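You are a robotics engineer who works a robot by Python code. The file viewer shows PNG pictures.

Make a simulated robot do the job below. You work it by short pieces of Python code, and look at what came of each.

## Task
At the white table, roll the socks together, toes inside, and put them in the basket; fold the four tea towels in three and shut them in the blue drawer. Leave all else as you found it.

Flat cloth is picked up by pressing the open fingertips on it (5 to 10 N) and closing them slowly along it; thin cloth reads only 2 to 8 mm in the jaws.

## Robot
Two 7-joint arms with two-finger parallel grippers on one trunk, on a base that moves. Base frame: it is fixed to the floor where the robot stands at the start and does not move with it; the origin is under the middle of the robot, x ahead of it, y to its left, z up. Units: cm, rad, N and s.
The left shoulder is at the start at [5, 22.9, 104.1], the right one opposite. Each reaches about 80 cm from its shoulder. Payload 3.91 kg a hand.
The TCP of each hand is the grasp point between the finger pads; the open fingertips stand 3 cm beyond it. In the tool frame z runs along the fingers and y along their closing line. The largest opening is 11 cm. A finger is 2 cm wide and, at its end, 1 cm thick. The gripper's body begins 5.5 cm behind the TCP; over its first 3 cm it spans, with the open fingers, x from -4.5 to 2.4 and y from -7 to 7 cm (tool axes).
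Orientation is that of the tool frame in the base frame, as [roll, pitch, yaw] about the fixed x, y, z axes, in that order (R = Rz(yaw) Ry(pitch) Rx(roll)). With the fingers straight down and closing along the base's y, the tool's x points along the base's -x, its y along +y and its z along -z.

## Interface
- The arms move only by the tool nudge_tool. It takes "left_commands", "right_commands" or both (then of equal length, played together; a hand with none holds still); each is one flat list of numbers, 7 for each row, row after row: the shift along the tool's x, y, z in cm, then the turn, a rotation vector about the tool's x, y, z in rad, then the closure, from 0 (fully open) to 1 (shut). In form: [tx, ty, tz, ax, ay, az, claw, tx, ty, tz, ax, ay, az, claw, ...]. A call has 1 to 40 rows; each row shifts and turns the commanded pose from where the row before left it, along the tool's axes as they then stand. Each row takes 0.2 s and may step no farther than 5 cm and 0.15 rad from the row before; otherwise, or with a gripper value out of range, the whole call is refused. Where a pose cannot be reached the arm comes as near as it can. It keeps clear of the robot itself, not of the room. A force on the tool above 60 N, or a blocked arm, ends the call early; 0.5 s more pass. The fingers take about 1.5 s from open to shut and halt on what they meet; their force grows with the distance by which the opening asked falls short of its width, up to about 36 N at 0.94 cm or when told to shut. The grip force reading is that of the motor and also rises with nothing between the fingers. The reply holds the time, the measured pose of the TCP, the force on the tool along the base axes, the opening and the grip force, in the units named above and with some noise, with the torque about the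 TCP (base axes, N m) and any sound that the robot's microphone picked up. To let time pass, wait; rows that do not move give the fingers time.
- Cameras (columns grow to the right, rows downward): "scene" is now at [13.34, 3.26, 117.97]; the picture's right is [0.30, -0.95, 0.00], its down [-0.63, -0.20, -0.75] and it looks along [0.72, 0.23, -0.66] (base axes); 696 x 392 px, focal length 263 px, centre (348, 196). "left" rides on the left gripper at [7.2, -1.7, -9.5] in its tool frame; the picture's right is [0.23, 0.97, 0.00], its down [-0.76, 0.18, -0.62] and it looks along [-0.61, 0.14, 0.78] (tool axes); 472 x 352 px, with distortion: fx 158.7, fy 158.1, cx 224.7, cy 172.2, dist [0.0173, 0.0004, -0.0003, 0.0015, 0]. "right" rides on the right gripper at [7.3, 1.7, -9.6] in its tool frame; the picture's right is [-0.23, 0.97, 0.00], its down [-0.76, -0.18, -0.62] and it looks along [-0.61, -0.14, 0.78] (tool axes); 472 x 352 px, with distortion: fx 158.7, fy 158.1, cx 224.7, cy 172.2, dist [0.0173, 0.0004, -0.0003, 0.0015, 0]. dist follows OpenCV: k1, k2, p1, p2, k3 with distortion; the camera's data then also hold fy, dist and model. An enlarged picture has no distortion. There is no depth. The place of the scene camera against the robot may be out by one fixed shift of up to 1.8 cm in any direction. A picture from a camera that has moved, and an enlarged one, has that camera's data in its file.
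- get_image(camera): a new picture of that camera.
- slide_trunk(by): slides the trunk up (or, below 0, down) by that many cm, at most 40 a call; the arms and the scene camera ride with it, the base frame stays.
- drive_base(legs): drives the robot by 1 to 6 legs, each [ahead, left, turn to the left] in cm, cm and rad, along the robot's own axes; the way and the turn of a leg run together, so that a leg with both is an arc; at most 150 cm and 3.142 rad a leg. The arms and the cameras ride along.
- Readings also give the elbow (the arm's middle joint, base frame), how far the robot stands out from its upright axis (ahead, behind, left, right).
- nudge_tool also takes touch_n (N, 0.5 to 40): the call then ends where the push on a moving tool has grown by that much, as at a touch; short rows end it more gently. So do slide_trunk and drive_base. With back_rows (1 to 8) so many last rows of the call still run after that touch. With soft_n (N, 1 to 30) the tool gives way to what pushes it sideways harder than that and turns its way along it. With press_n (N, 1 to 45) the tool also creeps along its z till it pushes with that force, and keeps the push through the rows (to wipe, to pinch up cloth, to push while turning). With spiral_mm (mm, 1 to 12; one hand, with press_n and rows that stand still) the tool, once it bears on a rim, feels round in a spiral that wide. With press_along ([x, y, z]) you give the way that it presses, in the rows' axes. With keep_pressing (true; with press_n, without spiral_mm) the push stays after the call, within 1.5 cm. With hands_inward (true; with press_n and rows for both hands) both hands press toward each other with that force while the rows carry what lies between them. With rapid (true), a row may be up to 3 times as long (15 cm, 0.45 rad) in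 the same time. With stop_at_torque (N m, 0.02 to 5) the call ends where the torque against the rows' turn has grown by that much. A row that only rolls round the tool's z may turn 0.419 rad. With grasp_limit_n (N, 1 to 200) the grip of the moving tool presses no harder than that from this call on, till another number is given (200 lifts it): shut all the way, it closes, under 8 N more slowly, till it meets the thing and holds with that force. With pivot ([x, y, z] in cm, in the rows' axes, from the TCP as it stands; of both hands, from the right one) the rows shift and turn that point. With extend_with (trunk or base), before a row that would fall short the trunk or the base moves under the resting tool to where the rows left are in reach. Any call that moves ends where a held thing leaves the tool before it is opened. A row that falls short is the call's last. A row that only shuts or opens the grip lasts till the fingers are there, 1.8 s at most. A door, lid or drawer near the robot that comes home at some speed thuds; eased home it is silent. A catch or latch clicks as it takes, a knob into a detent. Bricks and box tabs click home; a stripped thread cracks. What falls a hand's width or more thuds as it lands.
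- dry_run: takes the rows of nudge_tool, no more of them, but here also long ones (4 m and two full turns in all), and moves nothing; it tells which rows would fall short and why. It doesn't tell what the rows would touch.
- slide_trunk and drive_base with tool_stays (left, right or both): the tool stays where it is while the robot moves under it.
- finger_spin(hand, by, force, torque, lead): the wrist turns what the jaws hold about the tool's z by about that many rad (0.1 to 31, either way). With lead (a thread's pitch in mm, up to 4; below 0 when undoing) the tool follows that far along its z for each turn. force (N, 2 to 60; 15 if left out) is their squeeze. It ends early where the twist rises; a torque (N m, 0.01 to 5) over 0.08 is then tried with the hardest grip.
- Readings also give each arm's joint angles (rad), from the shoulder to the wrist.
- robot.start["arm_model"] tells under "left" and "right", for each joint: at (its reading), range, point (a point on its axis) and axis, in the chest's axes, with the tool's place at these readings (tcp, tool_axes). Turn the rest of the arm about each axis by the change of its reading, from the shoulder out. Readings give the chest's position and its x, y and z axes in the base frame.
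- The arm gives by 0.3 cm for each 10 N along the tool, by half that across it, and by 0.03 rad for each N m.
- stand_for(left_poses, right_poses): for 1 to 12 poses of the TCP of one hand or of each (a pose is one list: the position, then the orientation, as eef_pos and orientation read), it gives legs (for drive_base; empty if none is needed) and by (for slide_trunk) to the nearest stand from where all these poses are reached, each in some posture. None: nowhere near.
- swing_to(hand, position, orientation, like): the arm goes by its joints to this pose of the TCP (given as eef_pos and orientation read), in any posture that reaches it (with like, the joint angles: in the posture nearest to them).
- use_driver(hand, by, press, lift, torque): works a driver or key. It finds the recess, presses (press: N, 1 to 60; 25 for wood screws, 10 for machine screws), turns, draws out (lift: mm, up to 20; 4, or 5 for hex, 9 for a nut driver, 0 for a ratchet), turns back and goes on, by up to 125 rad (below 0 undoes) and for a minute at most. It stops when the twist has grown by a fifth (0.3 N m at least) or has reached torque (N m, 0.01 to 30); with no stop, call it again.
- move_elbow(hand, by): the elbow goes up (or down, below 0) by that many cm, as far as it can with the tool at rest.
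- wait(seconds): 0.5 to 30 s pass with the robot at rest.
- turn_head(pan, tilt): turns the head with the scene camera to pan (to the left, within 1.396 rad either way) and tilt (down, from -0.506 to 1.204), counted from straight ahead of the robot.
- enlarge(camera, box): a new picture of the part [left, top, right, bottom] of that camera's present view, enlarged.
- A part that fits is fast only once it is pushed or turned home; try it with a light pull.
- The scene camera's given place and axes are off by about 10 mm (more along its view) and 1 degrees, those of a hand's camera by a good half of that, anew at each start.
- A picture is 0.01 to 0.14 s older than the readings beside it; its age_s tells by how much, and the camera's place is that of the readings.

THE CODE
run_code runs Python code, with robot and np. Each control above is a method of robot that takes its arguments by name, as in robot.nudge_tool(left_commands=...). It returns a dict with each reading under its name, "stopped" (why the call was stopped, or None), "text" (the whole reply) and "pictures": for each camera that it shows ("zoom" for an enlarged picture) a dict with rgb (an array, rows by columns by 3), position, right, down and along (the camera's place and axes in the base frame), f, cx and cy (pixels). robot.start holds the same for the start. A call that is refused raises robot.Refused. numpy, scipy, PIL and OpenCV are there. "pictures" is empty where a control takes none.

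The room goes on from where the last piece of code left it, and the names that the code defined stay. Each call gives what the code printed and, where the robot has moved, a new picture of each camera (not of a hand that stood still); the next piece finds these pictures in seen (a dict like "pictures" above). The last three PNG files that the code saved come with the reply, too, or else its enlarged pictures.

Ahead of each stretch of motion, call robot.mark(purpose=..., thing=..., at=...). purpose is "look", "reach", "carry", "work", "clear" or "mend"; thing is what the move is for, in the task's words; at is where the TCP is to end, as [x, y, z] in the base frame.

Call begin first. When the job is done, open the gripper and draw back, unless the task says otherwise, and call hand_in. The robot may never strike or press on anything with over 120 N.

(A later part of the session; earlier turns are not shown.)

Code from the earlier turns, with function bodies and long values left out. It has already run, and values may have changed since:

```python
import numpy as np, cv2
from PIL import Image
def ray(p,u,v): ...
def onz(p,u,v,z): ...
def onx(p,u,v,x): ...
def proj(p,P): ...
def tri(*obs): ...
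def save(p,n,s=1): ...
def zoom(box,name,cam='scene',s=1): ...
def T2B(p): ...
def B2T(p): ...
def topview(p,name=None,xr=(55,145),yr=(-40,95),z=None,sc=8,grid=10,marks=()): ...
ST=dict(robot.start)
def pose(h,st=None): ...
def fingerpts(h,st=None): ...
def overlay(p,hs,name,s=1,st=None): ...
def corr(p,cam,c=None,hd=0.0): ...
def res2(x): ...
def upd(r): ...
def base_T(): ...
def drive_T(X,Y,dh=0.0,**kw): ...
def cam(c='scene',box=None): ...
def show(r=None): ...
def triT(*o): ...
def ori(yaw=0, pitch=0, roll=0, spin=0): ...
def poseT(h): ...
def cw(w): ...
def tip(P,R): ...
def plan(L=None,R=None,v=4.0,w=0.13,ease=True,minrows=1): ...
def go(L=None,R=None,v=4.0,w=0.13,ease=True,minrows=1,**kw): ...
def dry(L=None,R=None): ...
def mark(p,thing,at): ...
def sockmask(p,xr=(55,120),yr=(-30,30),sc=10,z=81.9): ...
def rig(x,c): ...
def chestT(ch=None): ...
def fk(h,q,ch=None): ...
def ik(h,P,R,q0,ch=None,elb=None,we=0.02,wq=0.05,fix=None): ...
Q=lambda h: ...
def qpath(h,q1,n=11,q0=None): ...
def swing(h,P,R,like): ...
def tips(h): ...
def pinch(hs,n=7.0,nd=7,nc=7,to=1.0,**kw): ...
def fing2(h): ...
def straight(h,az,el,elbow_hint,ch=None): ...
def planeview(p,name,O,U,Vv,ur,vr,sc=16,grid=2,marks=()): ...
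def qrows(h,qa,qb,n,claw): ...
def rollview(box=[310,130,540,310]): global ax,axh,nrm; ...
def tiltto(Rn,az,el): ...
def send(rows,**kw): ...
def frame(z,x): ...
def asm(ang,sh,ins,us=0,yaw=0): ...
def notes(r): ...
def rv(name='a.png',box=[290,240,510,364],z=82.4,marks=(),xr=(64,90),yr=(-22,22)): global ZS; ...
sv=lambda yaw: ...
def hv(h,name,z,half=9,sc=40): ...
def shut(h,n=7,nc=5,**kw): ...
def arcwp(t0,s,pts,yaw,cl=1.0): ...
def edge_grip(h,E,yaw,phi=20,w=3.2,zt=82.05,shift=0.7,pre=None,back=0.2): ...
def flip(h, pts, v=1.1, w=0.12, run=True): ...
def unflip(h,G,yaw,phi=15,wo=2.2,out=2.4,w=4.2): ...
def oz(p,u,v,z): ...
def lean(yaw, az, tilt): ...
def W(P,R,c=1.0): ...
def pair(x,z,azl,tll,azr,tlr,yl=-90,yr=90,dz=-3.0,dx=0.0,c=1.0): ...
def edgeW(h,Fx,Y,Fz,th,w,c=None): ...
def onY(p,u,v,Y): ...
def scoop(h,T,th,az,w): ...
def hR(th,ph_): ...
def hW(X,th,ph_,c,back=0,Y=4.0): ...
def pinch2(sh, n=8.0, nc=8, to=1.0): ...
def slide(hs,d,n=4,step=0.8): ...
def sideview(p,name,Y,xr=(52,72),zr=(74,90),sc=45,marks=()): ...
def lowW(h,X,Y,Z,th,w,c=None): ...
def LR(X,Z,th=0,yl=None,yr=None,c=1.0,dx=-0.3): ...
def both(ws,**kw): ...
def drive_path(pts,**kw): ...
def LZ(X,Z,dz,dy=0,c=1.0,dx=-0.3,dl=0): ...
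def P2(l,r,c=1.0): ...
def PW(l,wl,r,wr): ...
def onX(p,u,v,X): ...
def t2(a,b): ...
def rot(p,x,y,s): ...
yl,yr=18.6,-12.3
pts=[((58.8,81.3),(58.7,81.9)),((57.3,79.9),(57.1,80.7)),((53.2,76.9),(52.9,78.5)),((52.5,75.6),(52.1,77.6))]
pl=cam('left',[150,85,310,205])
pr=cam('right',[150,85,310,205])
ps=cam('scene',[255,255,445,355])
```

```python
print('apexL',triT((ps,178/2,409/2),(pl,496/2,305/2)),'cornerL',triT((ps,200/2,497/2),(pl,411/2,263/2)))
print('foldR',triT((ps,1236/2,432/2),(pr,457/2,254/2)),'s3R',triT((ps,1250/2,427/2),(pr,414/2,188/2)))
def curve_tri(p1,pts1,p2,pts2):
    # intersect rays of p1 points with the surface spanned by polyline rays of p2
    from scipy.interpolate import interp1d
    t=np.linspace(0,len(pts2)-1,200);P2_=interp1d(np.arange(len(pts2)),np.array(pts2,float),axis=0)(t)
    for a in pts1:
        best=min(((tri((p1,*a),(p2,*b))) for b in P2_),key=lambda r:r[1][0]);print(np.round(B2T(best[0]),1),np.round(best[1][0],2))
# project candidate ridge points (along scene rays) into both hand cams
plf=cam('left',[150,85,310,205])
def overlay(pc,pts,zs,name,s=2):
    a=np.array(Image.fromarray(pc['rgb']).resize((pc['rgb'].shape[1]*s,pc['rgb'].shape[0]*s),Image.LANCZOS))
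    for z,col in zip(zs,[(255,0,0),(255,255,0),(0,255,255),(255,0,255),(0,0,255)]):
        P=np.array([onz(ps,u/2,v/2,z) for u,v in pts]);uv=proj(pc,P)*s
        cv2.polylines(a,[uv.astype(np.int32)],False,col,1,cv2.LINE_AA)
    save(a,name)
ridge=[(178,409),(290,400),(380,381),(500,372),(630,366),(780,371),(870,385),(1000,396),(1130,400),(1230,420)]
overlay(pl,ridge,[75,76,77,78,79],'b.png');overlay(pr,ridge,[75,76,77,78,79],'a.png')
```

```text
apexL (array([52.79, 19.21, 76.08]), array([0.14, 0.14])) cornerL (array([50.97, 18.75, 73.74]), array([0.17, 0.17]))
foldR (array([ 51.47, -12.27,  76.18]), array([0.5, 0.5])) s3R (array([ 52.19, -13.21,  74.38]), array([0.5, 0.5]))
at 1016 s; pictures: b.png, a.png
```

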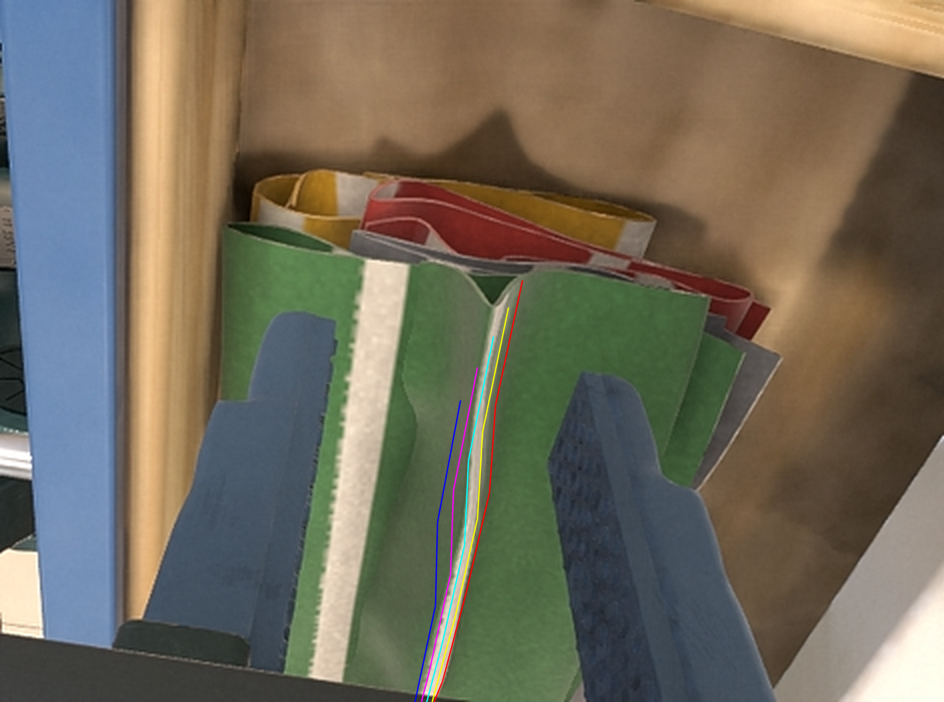

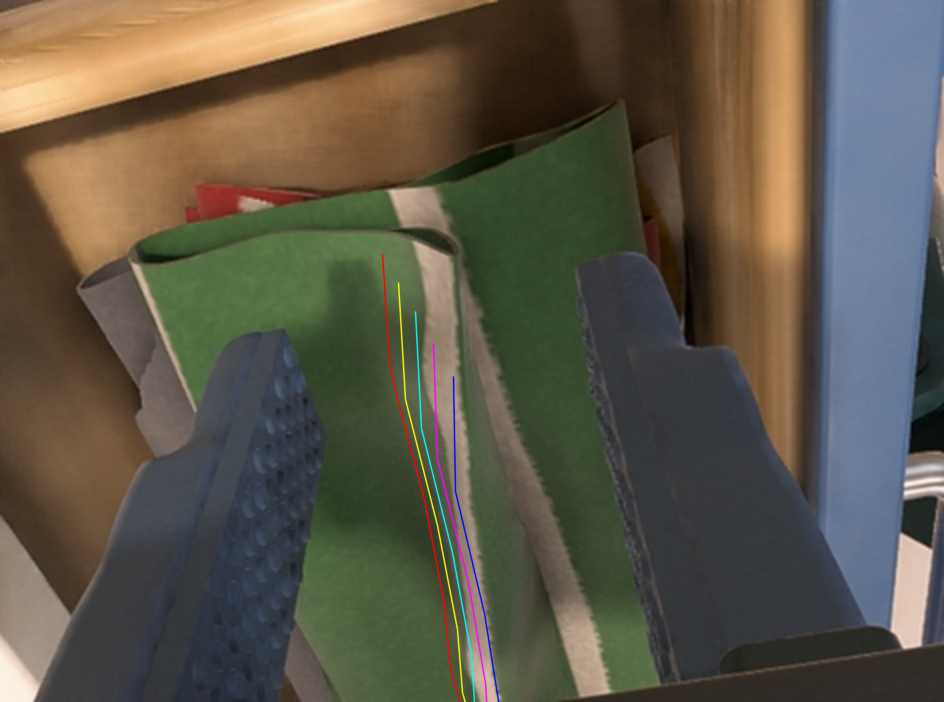

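```python
mark('work','green tea towel',[48.7,17.6,76.7])
Rv=lean(-90,0,0)
go(L=[W([51.1,18.2,78.5],Rv,cw(0.3)),W([51.3,17.6,75.6],Rv,cw(0.2)),W([51.3,17.6,73.9],Rv,cw(0.2))],v=1.2)
upd(robot.wait(seconds=0.5));print(ST['left_ft_force'],ST['left_width'])
pl=cam('left',[150,85,310,205]);save(pl,'b0.png',1.5)
go(L=[W([48.8,17.6,73.6],Rv,cw(0.2))],v=0.5)
print(ST['left_ft_force'])
pl=cam('left',[150,85,310,205]);save(pl,'b.png',1.5)
ps=cam('scene',[255,255,445,355]);save(ps,'c.png',2);show()
```

```text
[-0.2, -0.1, 0.0] 0.0
[-0.1, -0.1, 0.0]
left T [48.82 17.61 76.62] z [ 0.  0. -1.] x [0. 1. 0.] w 0.0 g 28.1 F [-0.12 -0.07  0.  ] 
   q [ 1.09  0.69 -1.97  2.02  0.88 -1.16 -0.  ] elb [ 47.16  44.52 108.8 ]
right T [ 51.05 -13.58  85.52] z [-0.  0. -1.] x [ 0. -1. -0.] w 4.01 g 0.1 F [0.09 0.39 1.2 ] 
   q [ 1.31  0.84 -1.9   2.18  1.11 -1.25 -0.14] elb [ 45.29 -41.31 114.69]
t 1019.7 base (array([19.52,  3.74]), -0.009630448762846161) chest 121.02
at 1020 s; pictures: scene, left, b0.png, b.png, c.png
```

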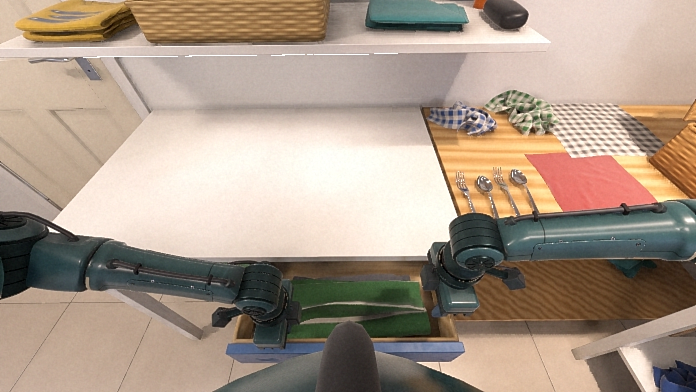

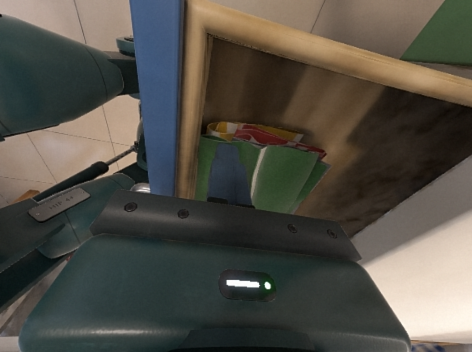

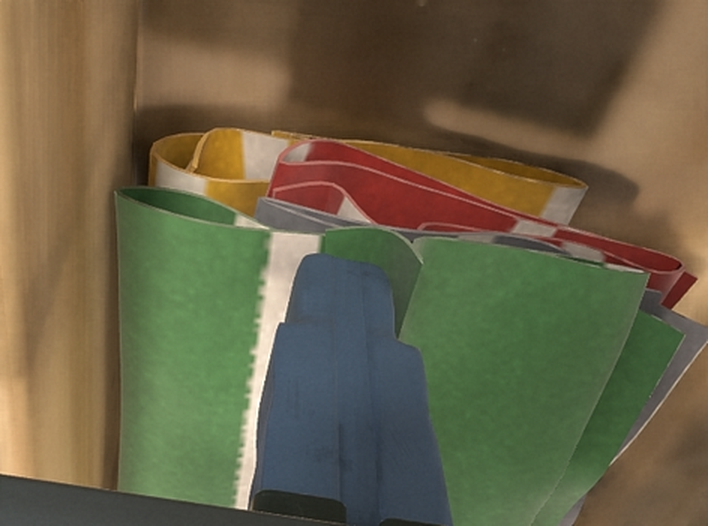

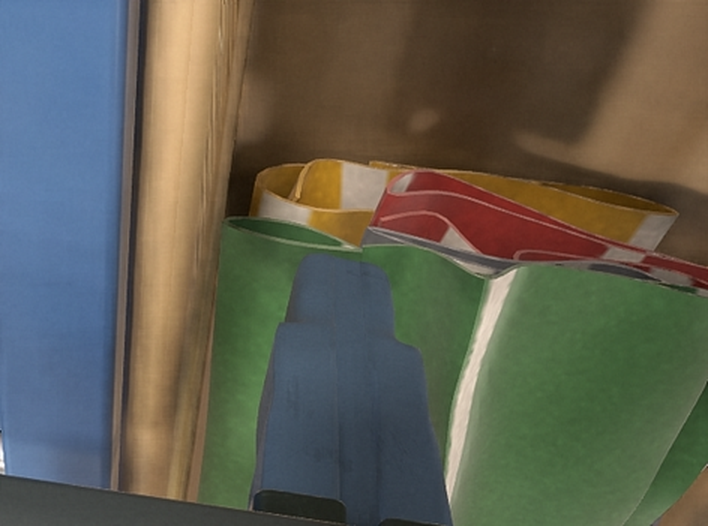

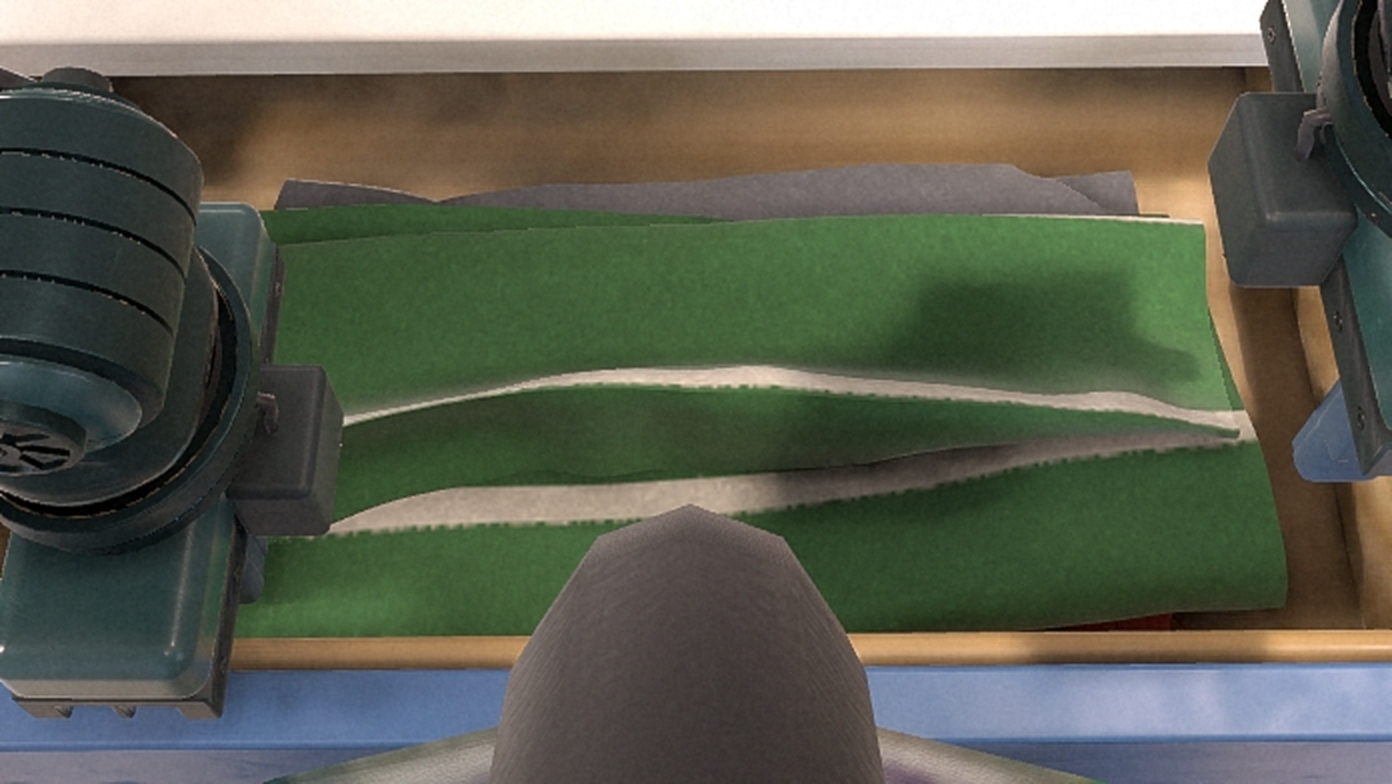

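```python
mark('work','green tea towel',[48.9,7.5,77.2])
go(L=[W([49.2,16.5,77.3],Rv,1.0),W([51.9,9.0,79.0],Rv,1.0),W([52.0,7.5,77.3],Rv,1.0),W([51.3,7.5,74.7],Rv,1.0)],v=1.5)
pl=cam('left',[150,85,310,205]);save(pl,'b0.png',1.5)
go(L=[W([48.8,7.5,74.2],Rv,1.0)],v=0.5)
print(ST['left_ft_force'])
pl=cam('left',[130,65,330,205]);save(pl,'b.png',1.5)
ps=cam('scene',[255,255,445,355]);save(ps,'c.png',2);show()
```

```text
[-0.3, -0.1, -0.2]
left T [48.8   7.48 77.22] z [-0.  0. -1.] x [-0.01  1.    0.  ] w 0.0 g 27.9 F [-0.31 -0.03 -0.2 ] 
   q [ 1.08  0.37 -1.92  1.87  0.95 -1.26  0.13] elb [ 50.86  35.65 106.61]
right T [ 51.04 -13.57  85.52] z [-0.  0. -1.] x [ 0. -1. -0.] w 4.01 g 0.1 F [0.26 0.25 1.3 ] 
   q [ 1.31  0.84 -1.91  2.17  1.11 -1.25 -0.14] elb [ 45.4  -41.32 114.8 ]
t 1024.6 base (array([19.52,  3.74]), -0.009630448762846161) chest 121.14
at 1025 s; pictures: scene, left, b0.png, b.png, c.png
```

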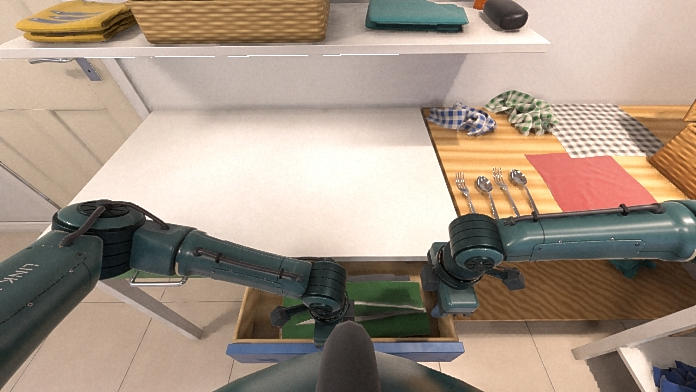

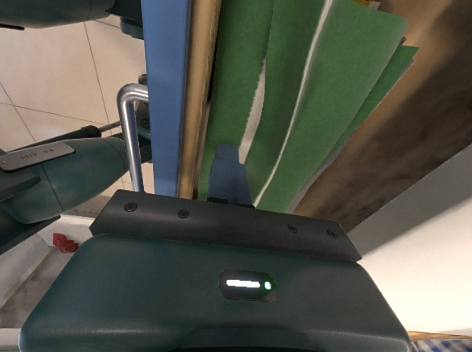

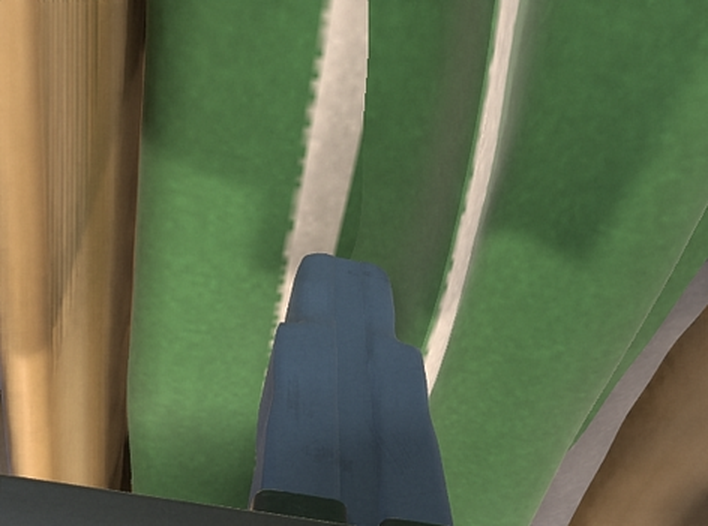

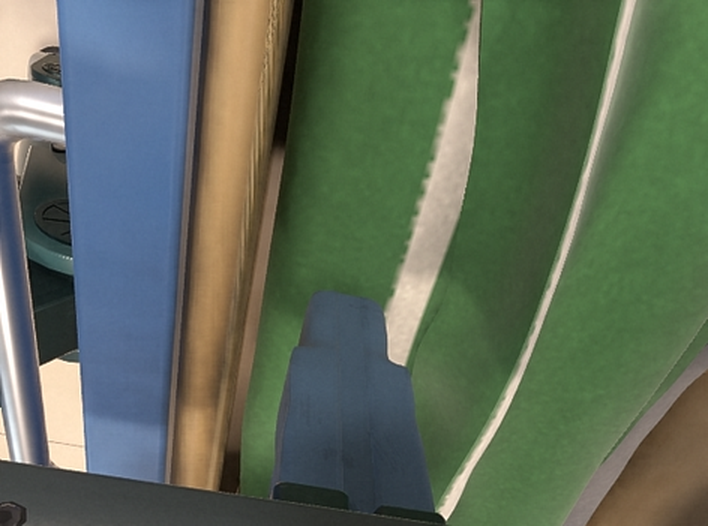

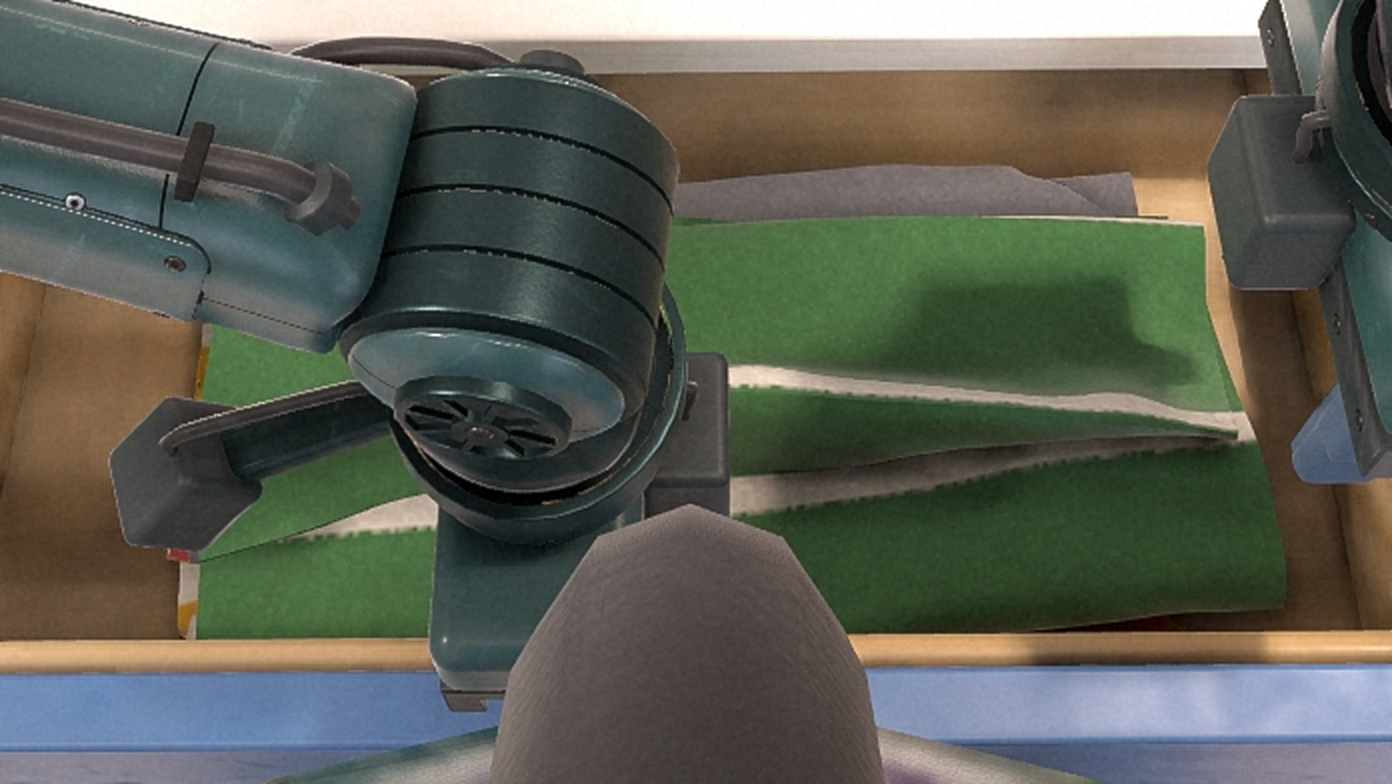

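```python
mark('mend','green tea towel',[49.5,7,76.7])
go(L=[W([49.5,7.3,76.8],Rv,1.0),W([52.3,7.0,78.3],Rv,1.0),W([52.5,7.0,76.3],Rv,1.0),W([51.9,7.0,73.9],Rv,1.0)],v=1.5)
pl=cam('left',[150,85,310,205]);save(pl,'b0.png',1.5);print(ST['left_ft_force'])
go(L=[W([49.3,7.0,73.6],Rv,1.0)],v=0.5)
print(ST['left_ft_force'])
pl=cam('left',[130,0,380,205]);save(pl,'b.png',1.5)
ps=cam('scene',[255,255,445,355]);save(ps,'c.png',2);show()
```

```text
[-0.4, -0.2, 0.1]
[-0.2, -0.3, -0.1]
left T [49.28  7.03 76.63] z [ 0.01  0.   -1.  ] x [0. 1. 0.] w 0.0 g 28.0 F [-0.26 -0.25 -0.1 ] 
   q [ 1.07  0.35 -1.92  1.83  0.94 -1.25  0.12] elb [ 50.91  35.01 106.3 ]
right T [ 51.05 -13.58  85.52] z [-0.  0. -1.] x [ 0. -1. -0.] w 4.01 g 0.0 F [0.41 0.42 1.2 ] 
   q [ 1.31  0.84 -1.91  2.17  1.11 -1.25 -0.14] elb [ 45.29 -41.28 114.81]
t 1028.4 base (array([19.52,  3.74]), -0.009630448762846161) chest 121.11
at 1028 s; pictures: scene, left, b0.png, b.png, c.png
```

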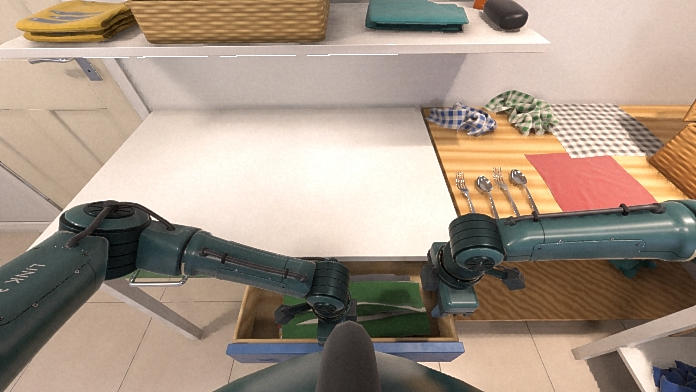

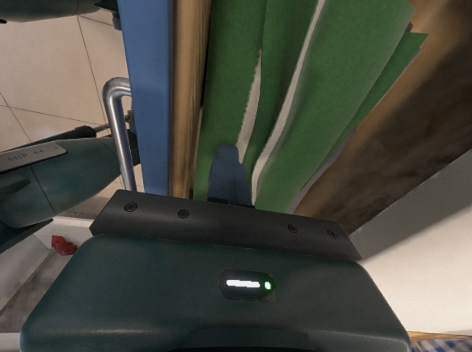

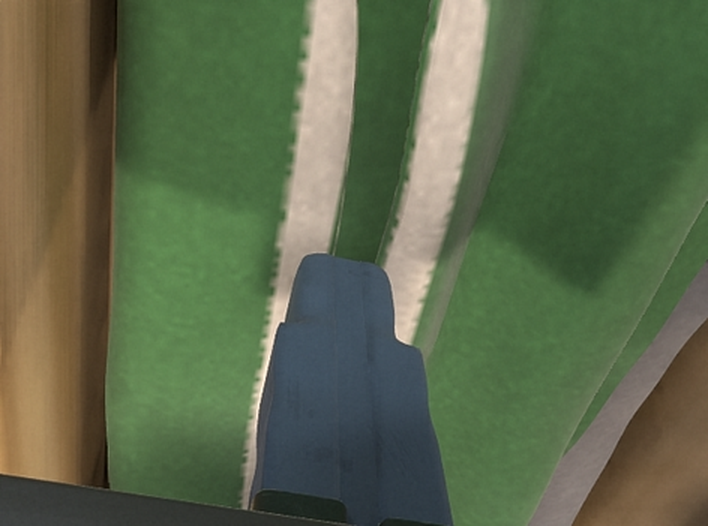

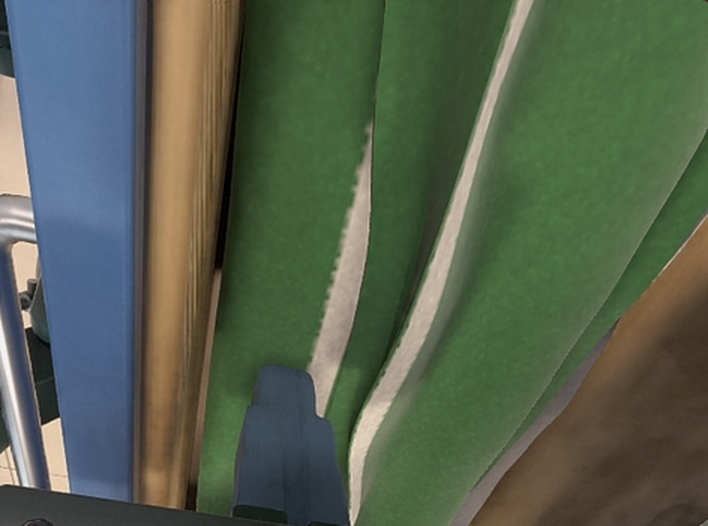

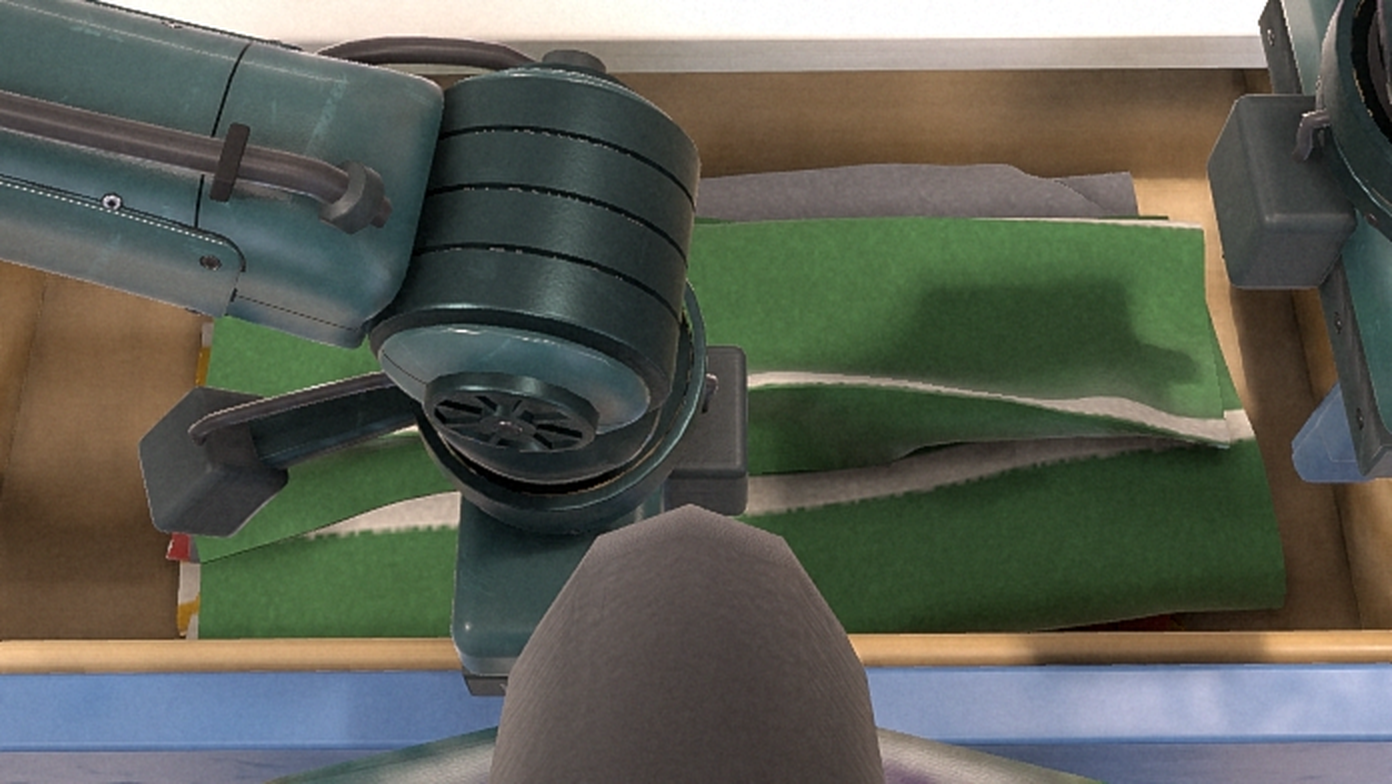

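```python
mark('clear','green tea towel',[51.5,19,85])
go(L=[W([49.4,7.5,78.5],Rv,1.0),W([51.5,19,82],Rv,cw(3))],v=2.5)
upd(robot.wait(seconds=0.5))
pl=cam('left',[150,85,310,205]);save(pl,'b.png',2)
pr=cam('right',[150,85,310,205]);save(pr,'a.png',2)
ps=cam('scene',[255,255,445,355]);save(ps,'c.png',2);show()
```

```text
left T [51.57 18.95 84.99] z [-0. -0. -1.] x [-0.  1.  0.] w 3.02 g 0.1 F [-0.26 -0.25 -0.1 ] 
   q [ 1.27  0.79 -1.87  2.15  1.1  -1.27 -0.1 ] elb [ 47.14  47.11 113.68]
right T [ 51.03 -13.57  85.49] z [-0.  0. -1.] x [ 0. -1. -0.] w 4.01 g 0.0 F [0.41 0.42 1.2 ] 
   q [ 1.31  0.84 -1.9   2.18  1.11 -1.25 -0.14] elb [ 45.29 -41.29 114.69]
t 1031.0 base (array([19.52,  3.74]), -0.009630448762846161) chest 121.04
at 1031 s; pictures: scene, left, b.png, a.png, c.png
```

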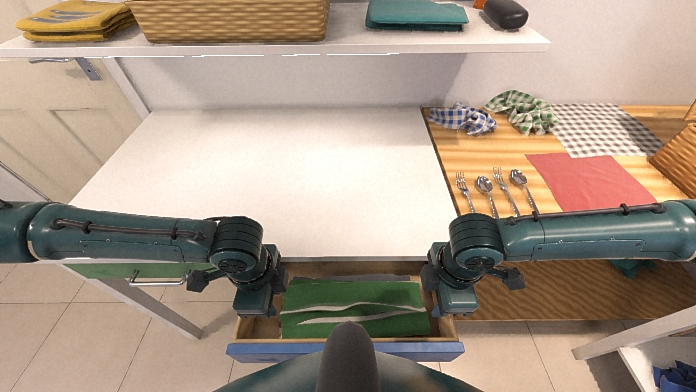

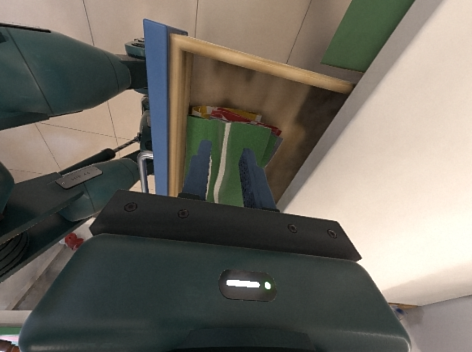

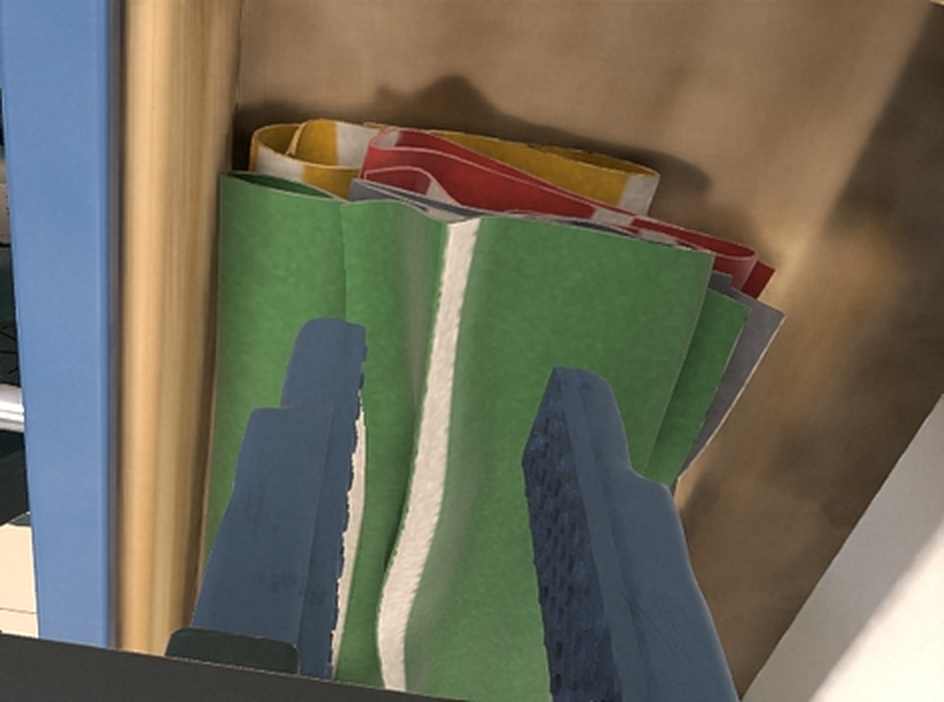

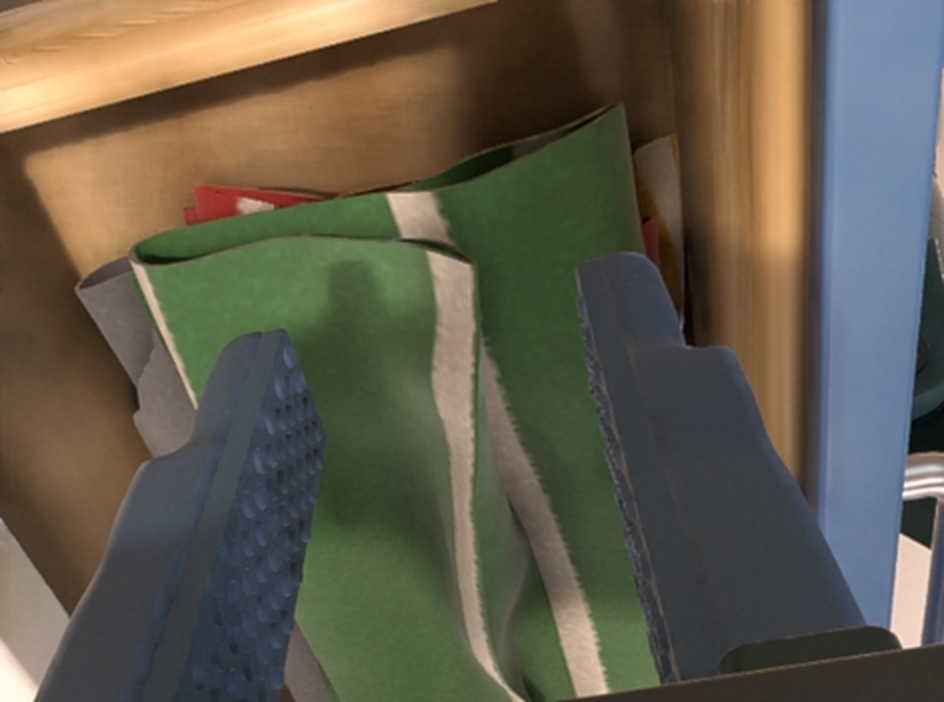

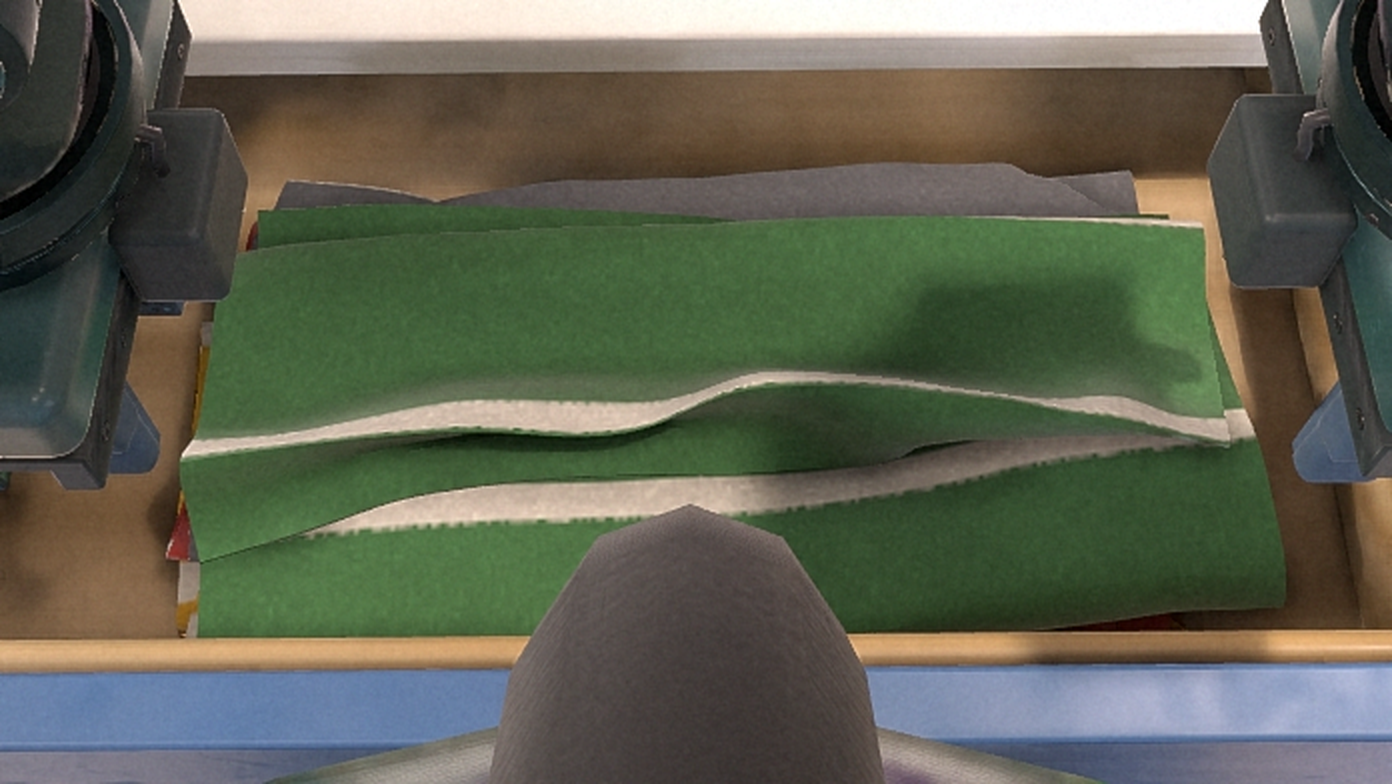

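```python
pr0=pr
print([oz(pr0,473/2,264/2,z) for z in(75,76,77)],[oz(pr0,415/2,193/2,z) for z in(74,74.5,75)])
R5=lean(90,0,33)
mark('mend','green tea towel',[50.5,-12.6,80.5])
Rw=[W([50.3,-12.8,79.3],R5,cw(2.8))]
r=dry(R=Rw+[W([52.2,-12.6,76.4],R5,cw(2.8)),W([51.5,-12.6,79],lean(90,0,0)),W([50,-12.6,77],lean(90,180,28))])
if 'every row' in r['text']: go(R=Rw,v=2)
pr=cam('right',[150,85,310,205]);save(pr,'a.png',2);show()
```

```text
[array([ 50.8, -11.7,  75. ]), array([ 50.7, -12.1,  76. ]), array([ 50.6, -12.6,  77. ])] [array([ 51.7, -13.2,  74. ]), array([ 51.7, -13.3,  74.5]), array([ 51.6, -13.5,  75. ])]
every row is in reach
left T [51.56 18.94 84.99] z [-0. -0. -1.] x [-0.  1.  0.] w 3.02 g 0.0 F [-0.26 -0.25  0.  ] 
   q [ 1.27  0.79 -1.87  2.15  1.1  -1.27 -0.1 ] elb [ 47.14  47.   113.69]
right T [ 48.67 -12.79  81.8 ] z [ 0.55 -0.   -0.84] x [-0. -1.  0.] w 2.81 g 0.1 F [-0.18  0.56  0.7 ] 
   q [ 1.    0.81 -2.08  2.33  0.04 -1.44  0.33] elb [ 42.89 -40.63 107.99]
t 1032.5 base (array([19.52,  3.74]), -0.009630448762846161) chest 121.04
at 1033 s; pictures: scene, right, a.png
```

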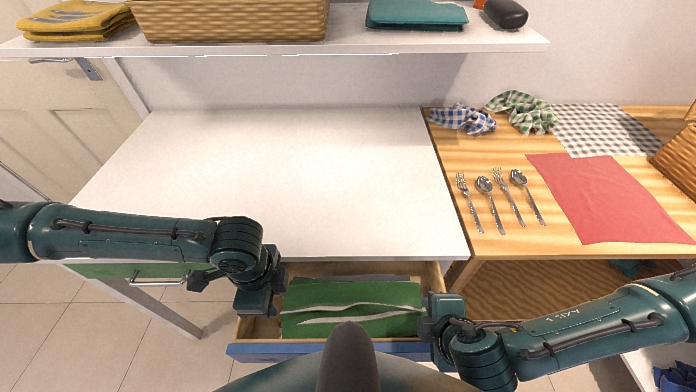

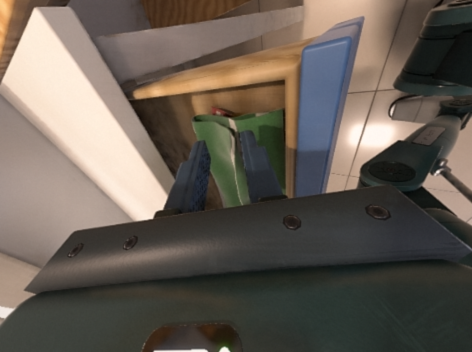

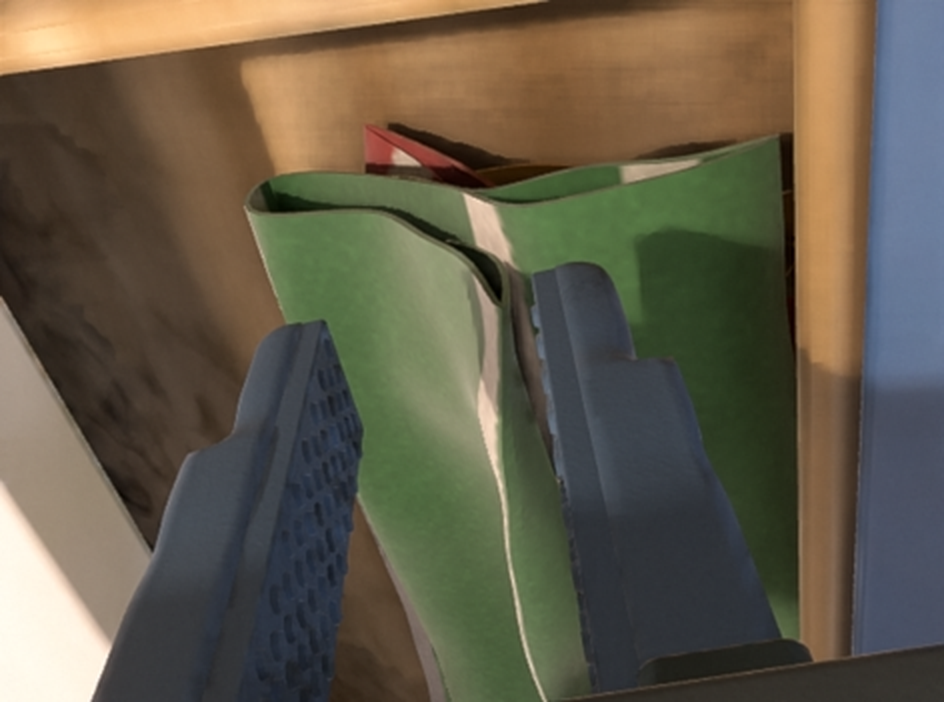

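```python
for n,(a,b) in dict(hinge=((473,264),(501,303)),s3=((413,193),(478,197)),corner=((400,240),(447,240)),far=((132,262),(246,208)),s1=((428,252),(468,262)),nearfold=((622,103),(779,136))).items(): print(n,triT((pr0,a[0]/2,a[1]/2),(pr,b[0]/2,b[1]/2)))
```

```text
hinge (array([ 50.64, -12.6 ,  77.09]), array([0., 0.]))
s3 (array([ 51.58, -13.8 ,  75.77]), array([0.02, 0.02]))
corner (array([ 52.03, -13.2 ,  76.33]), array([0.09, 0.09]))
far (array([ 57.99, -13.46,  75.22]), array([0.1, 0.1]))
s1 (array([ 51.51, -12.93,  76.57]), array([0.09, 0.09]))
nearfold (array([ 47.06, -14.03,  74.1 ]), array([0.01, 0.01]))
at 1033 s; pictures: none, as the robot has not moved
```

```python
mark('mend','green tea towel',[50.3,-12.3,79.5])
go(R=[W([51.85,-12.3,77.0],R5,cw(2.9))],v=1.0)
save(cam('right',[150,85,310,205]),'a0.png',1.5)
go(R=[W([51.8,-12.3,76.85],R5,1.0)],minrows=5,ease=False)
upd(robot.wait(seconds=0.5))
pr=cam('right',[150,85,310,205]);save(pr,'a.png',1.5);show()
```

```text
left T [51.56 18.94 84.99] z [-0. -0. -1.] x [-0.  1.  0.] w 3.02 g 0.0 F [-0.24 -0.15 -0.1 ] 
   q [ 1.27  0.79 -1.88  2.15  1.1  -1.27 -0.1 ] elb [ 47.14  47.   113.69]
right T [ 50.15 -12.3   79.38] z [ 0.54 -0.   -0.84] x [ 0. -1.  0.] w 0.19 g 36.1 F [-0.25  0.26  1.1 ] 
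   q [ 1.    0.76 -2.09  2.22  0.04 -1.36  0.34] elb [ 43.54 -39.55 107.4 ]
t 1035.3 base (array([19.52,  3.74]), -0.009630448762846161) chest 121.1
at 1035 s; pictures: scene, right, a0.png, a.png
```

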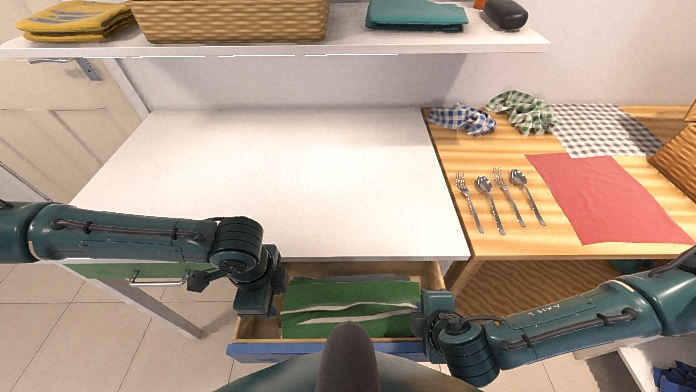

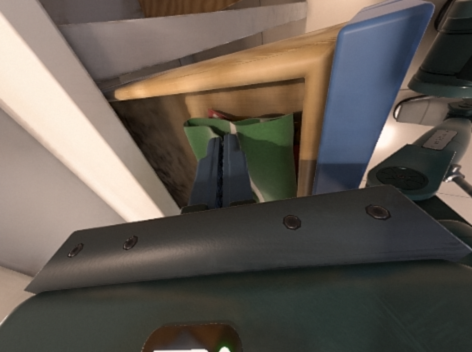

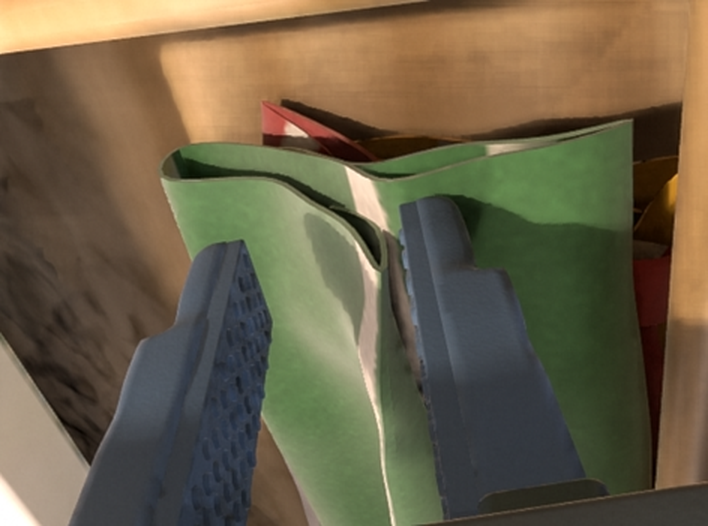

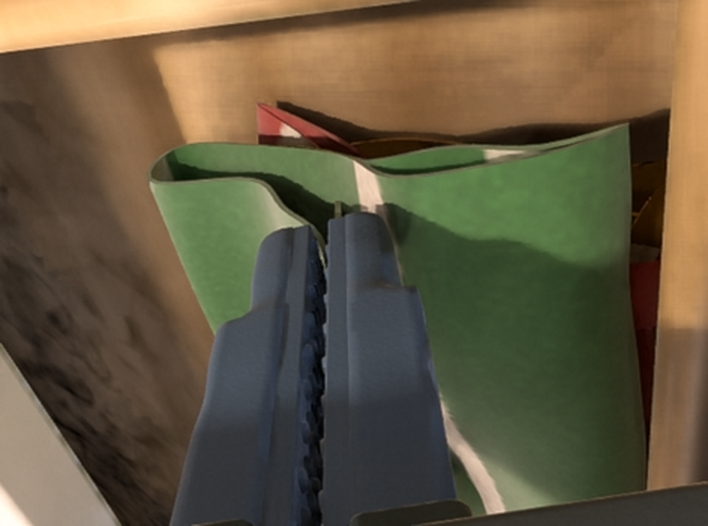

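```python
mark('mend','green tea towel',[51.7,-12.5,81.2])
Rw=[W([52.0,-12.4,79.0],lean(90,0,22)),W([51.3,-12.5,79.6],lean(90,0,0)),W([50.2,-12.5,78.6],lean(90,180,28))]
r=dry(R=Rw)
if 'every row' in r['text']: go(R=Rw,v=1.2,w=0.11)
pr=cam('right',[150,85,310,205]);save(pr,'a.png',2)
ps=cam('scene',[255,255,445,355]);save(ps,'c.png',2);show()
```

```text
every row is in reach
left T [51.56 18.94 84.99] z [-0. -0. -1.] x [-0.  1.  0.] w 3.02 g 0.0 F [-0.34 -0.13 -0.1 ] 
   q [ 1.27  0.79 -1.88  2.15  1.1  -1.27 -0.1 ] elb [ 47.14  47.   113.69]
right T [ 51.58 -12.43  81.31] z [-0.47  0.   -0.88] x [-0. -1. -0.] w 0.19 g 36.0 F [ 0.68 -0.16  1.2 ] 
   q [ 1.22  0.64 -1.85  1.7   1.65 -1.35 -0.55] elb [ 48.33 -36.57 111.51]
t 1038.0 base (array([19.52,  3.74]), -0.009630448762846161) chest 121.05
at 1038 s; pictures: scene, right, a.png, c.png
```

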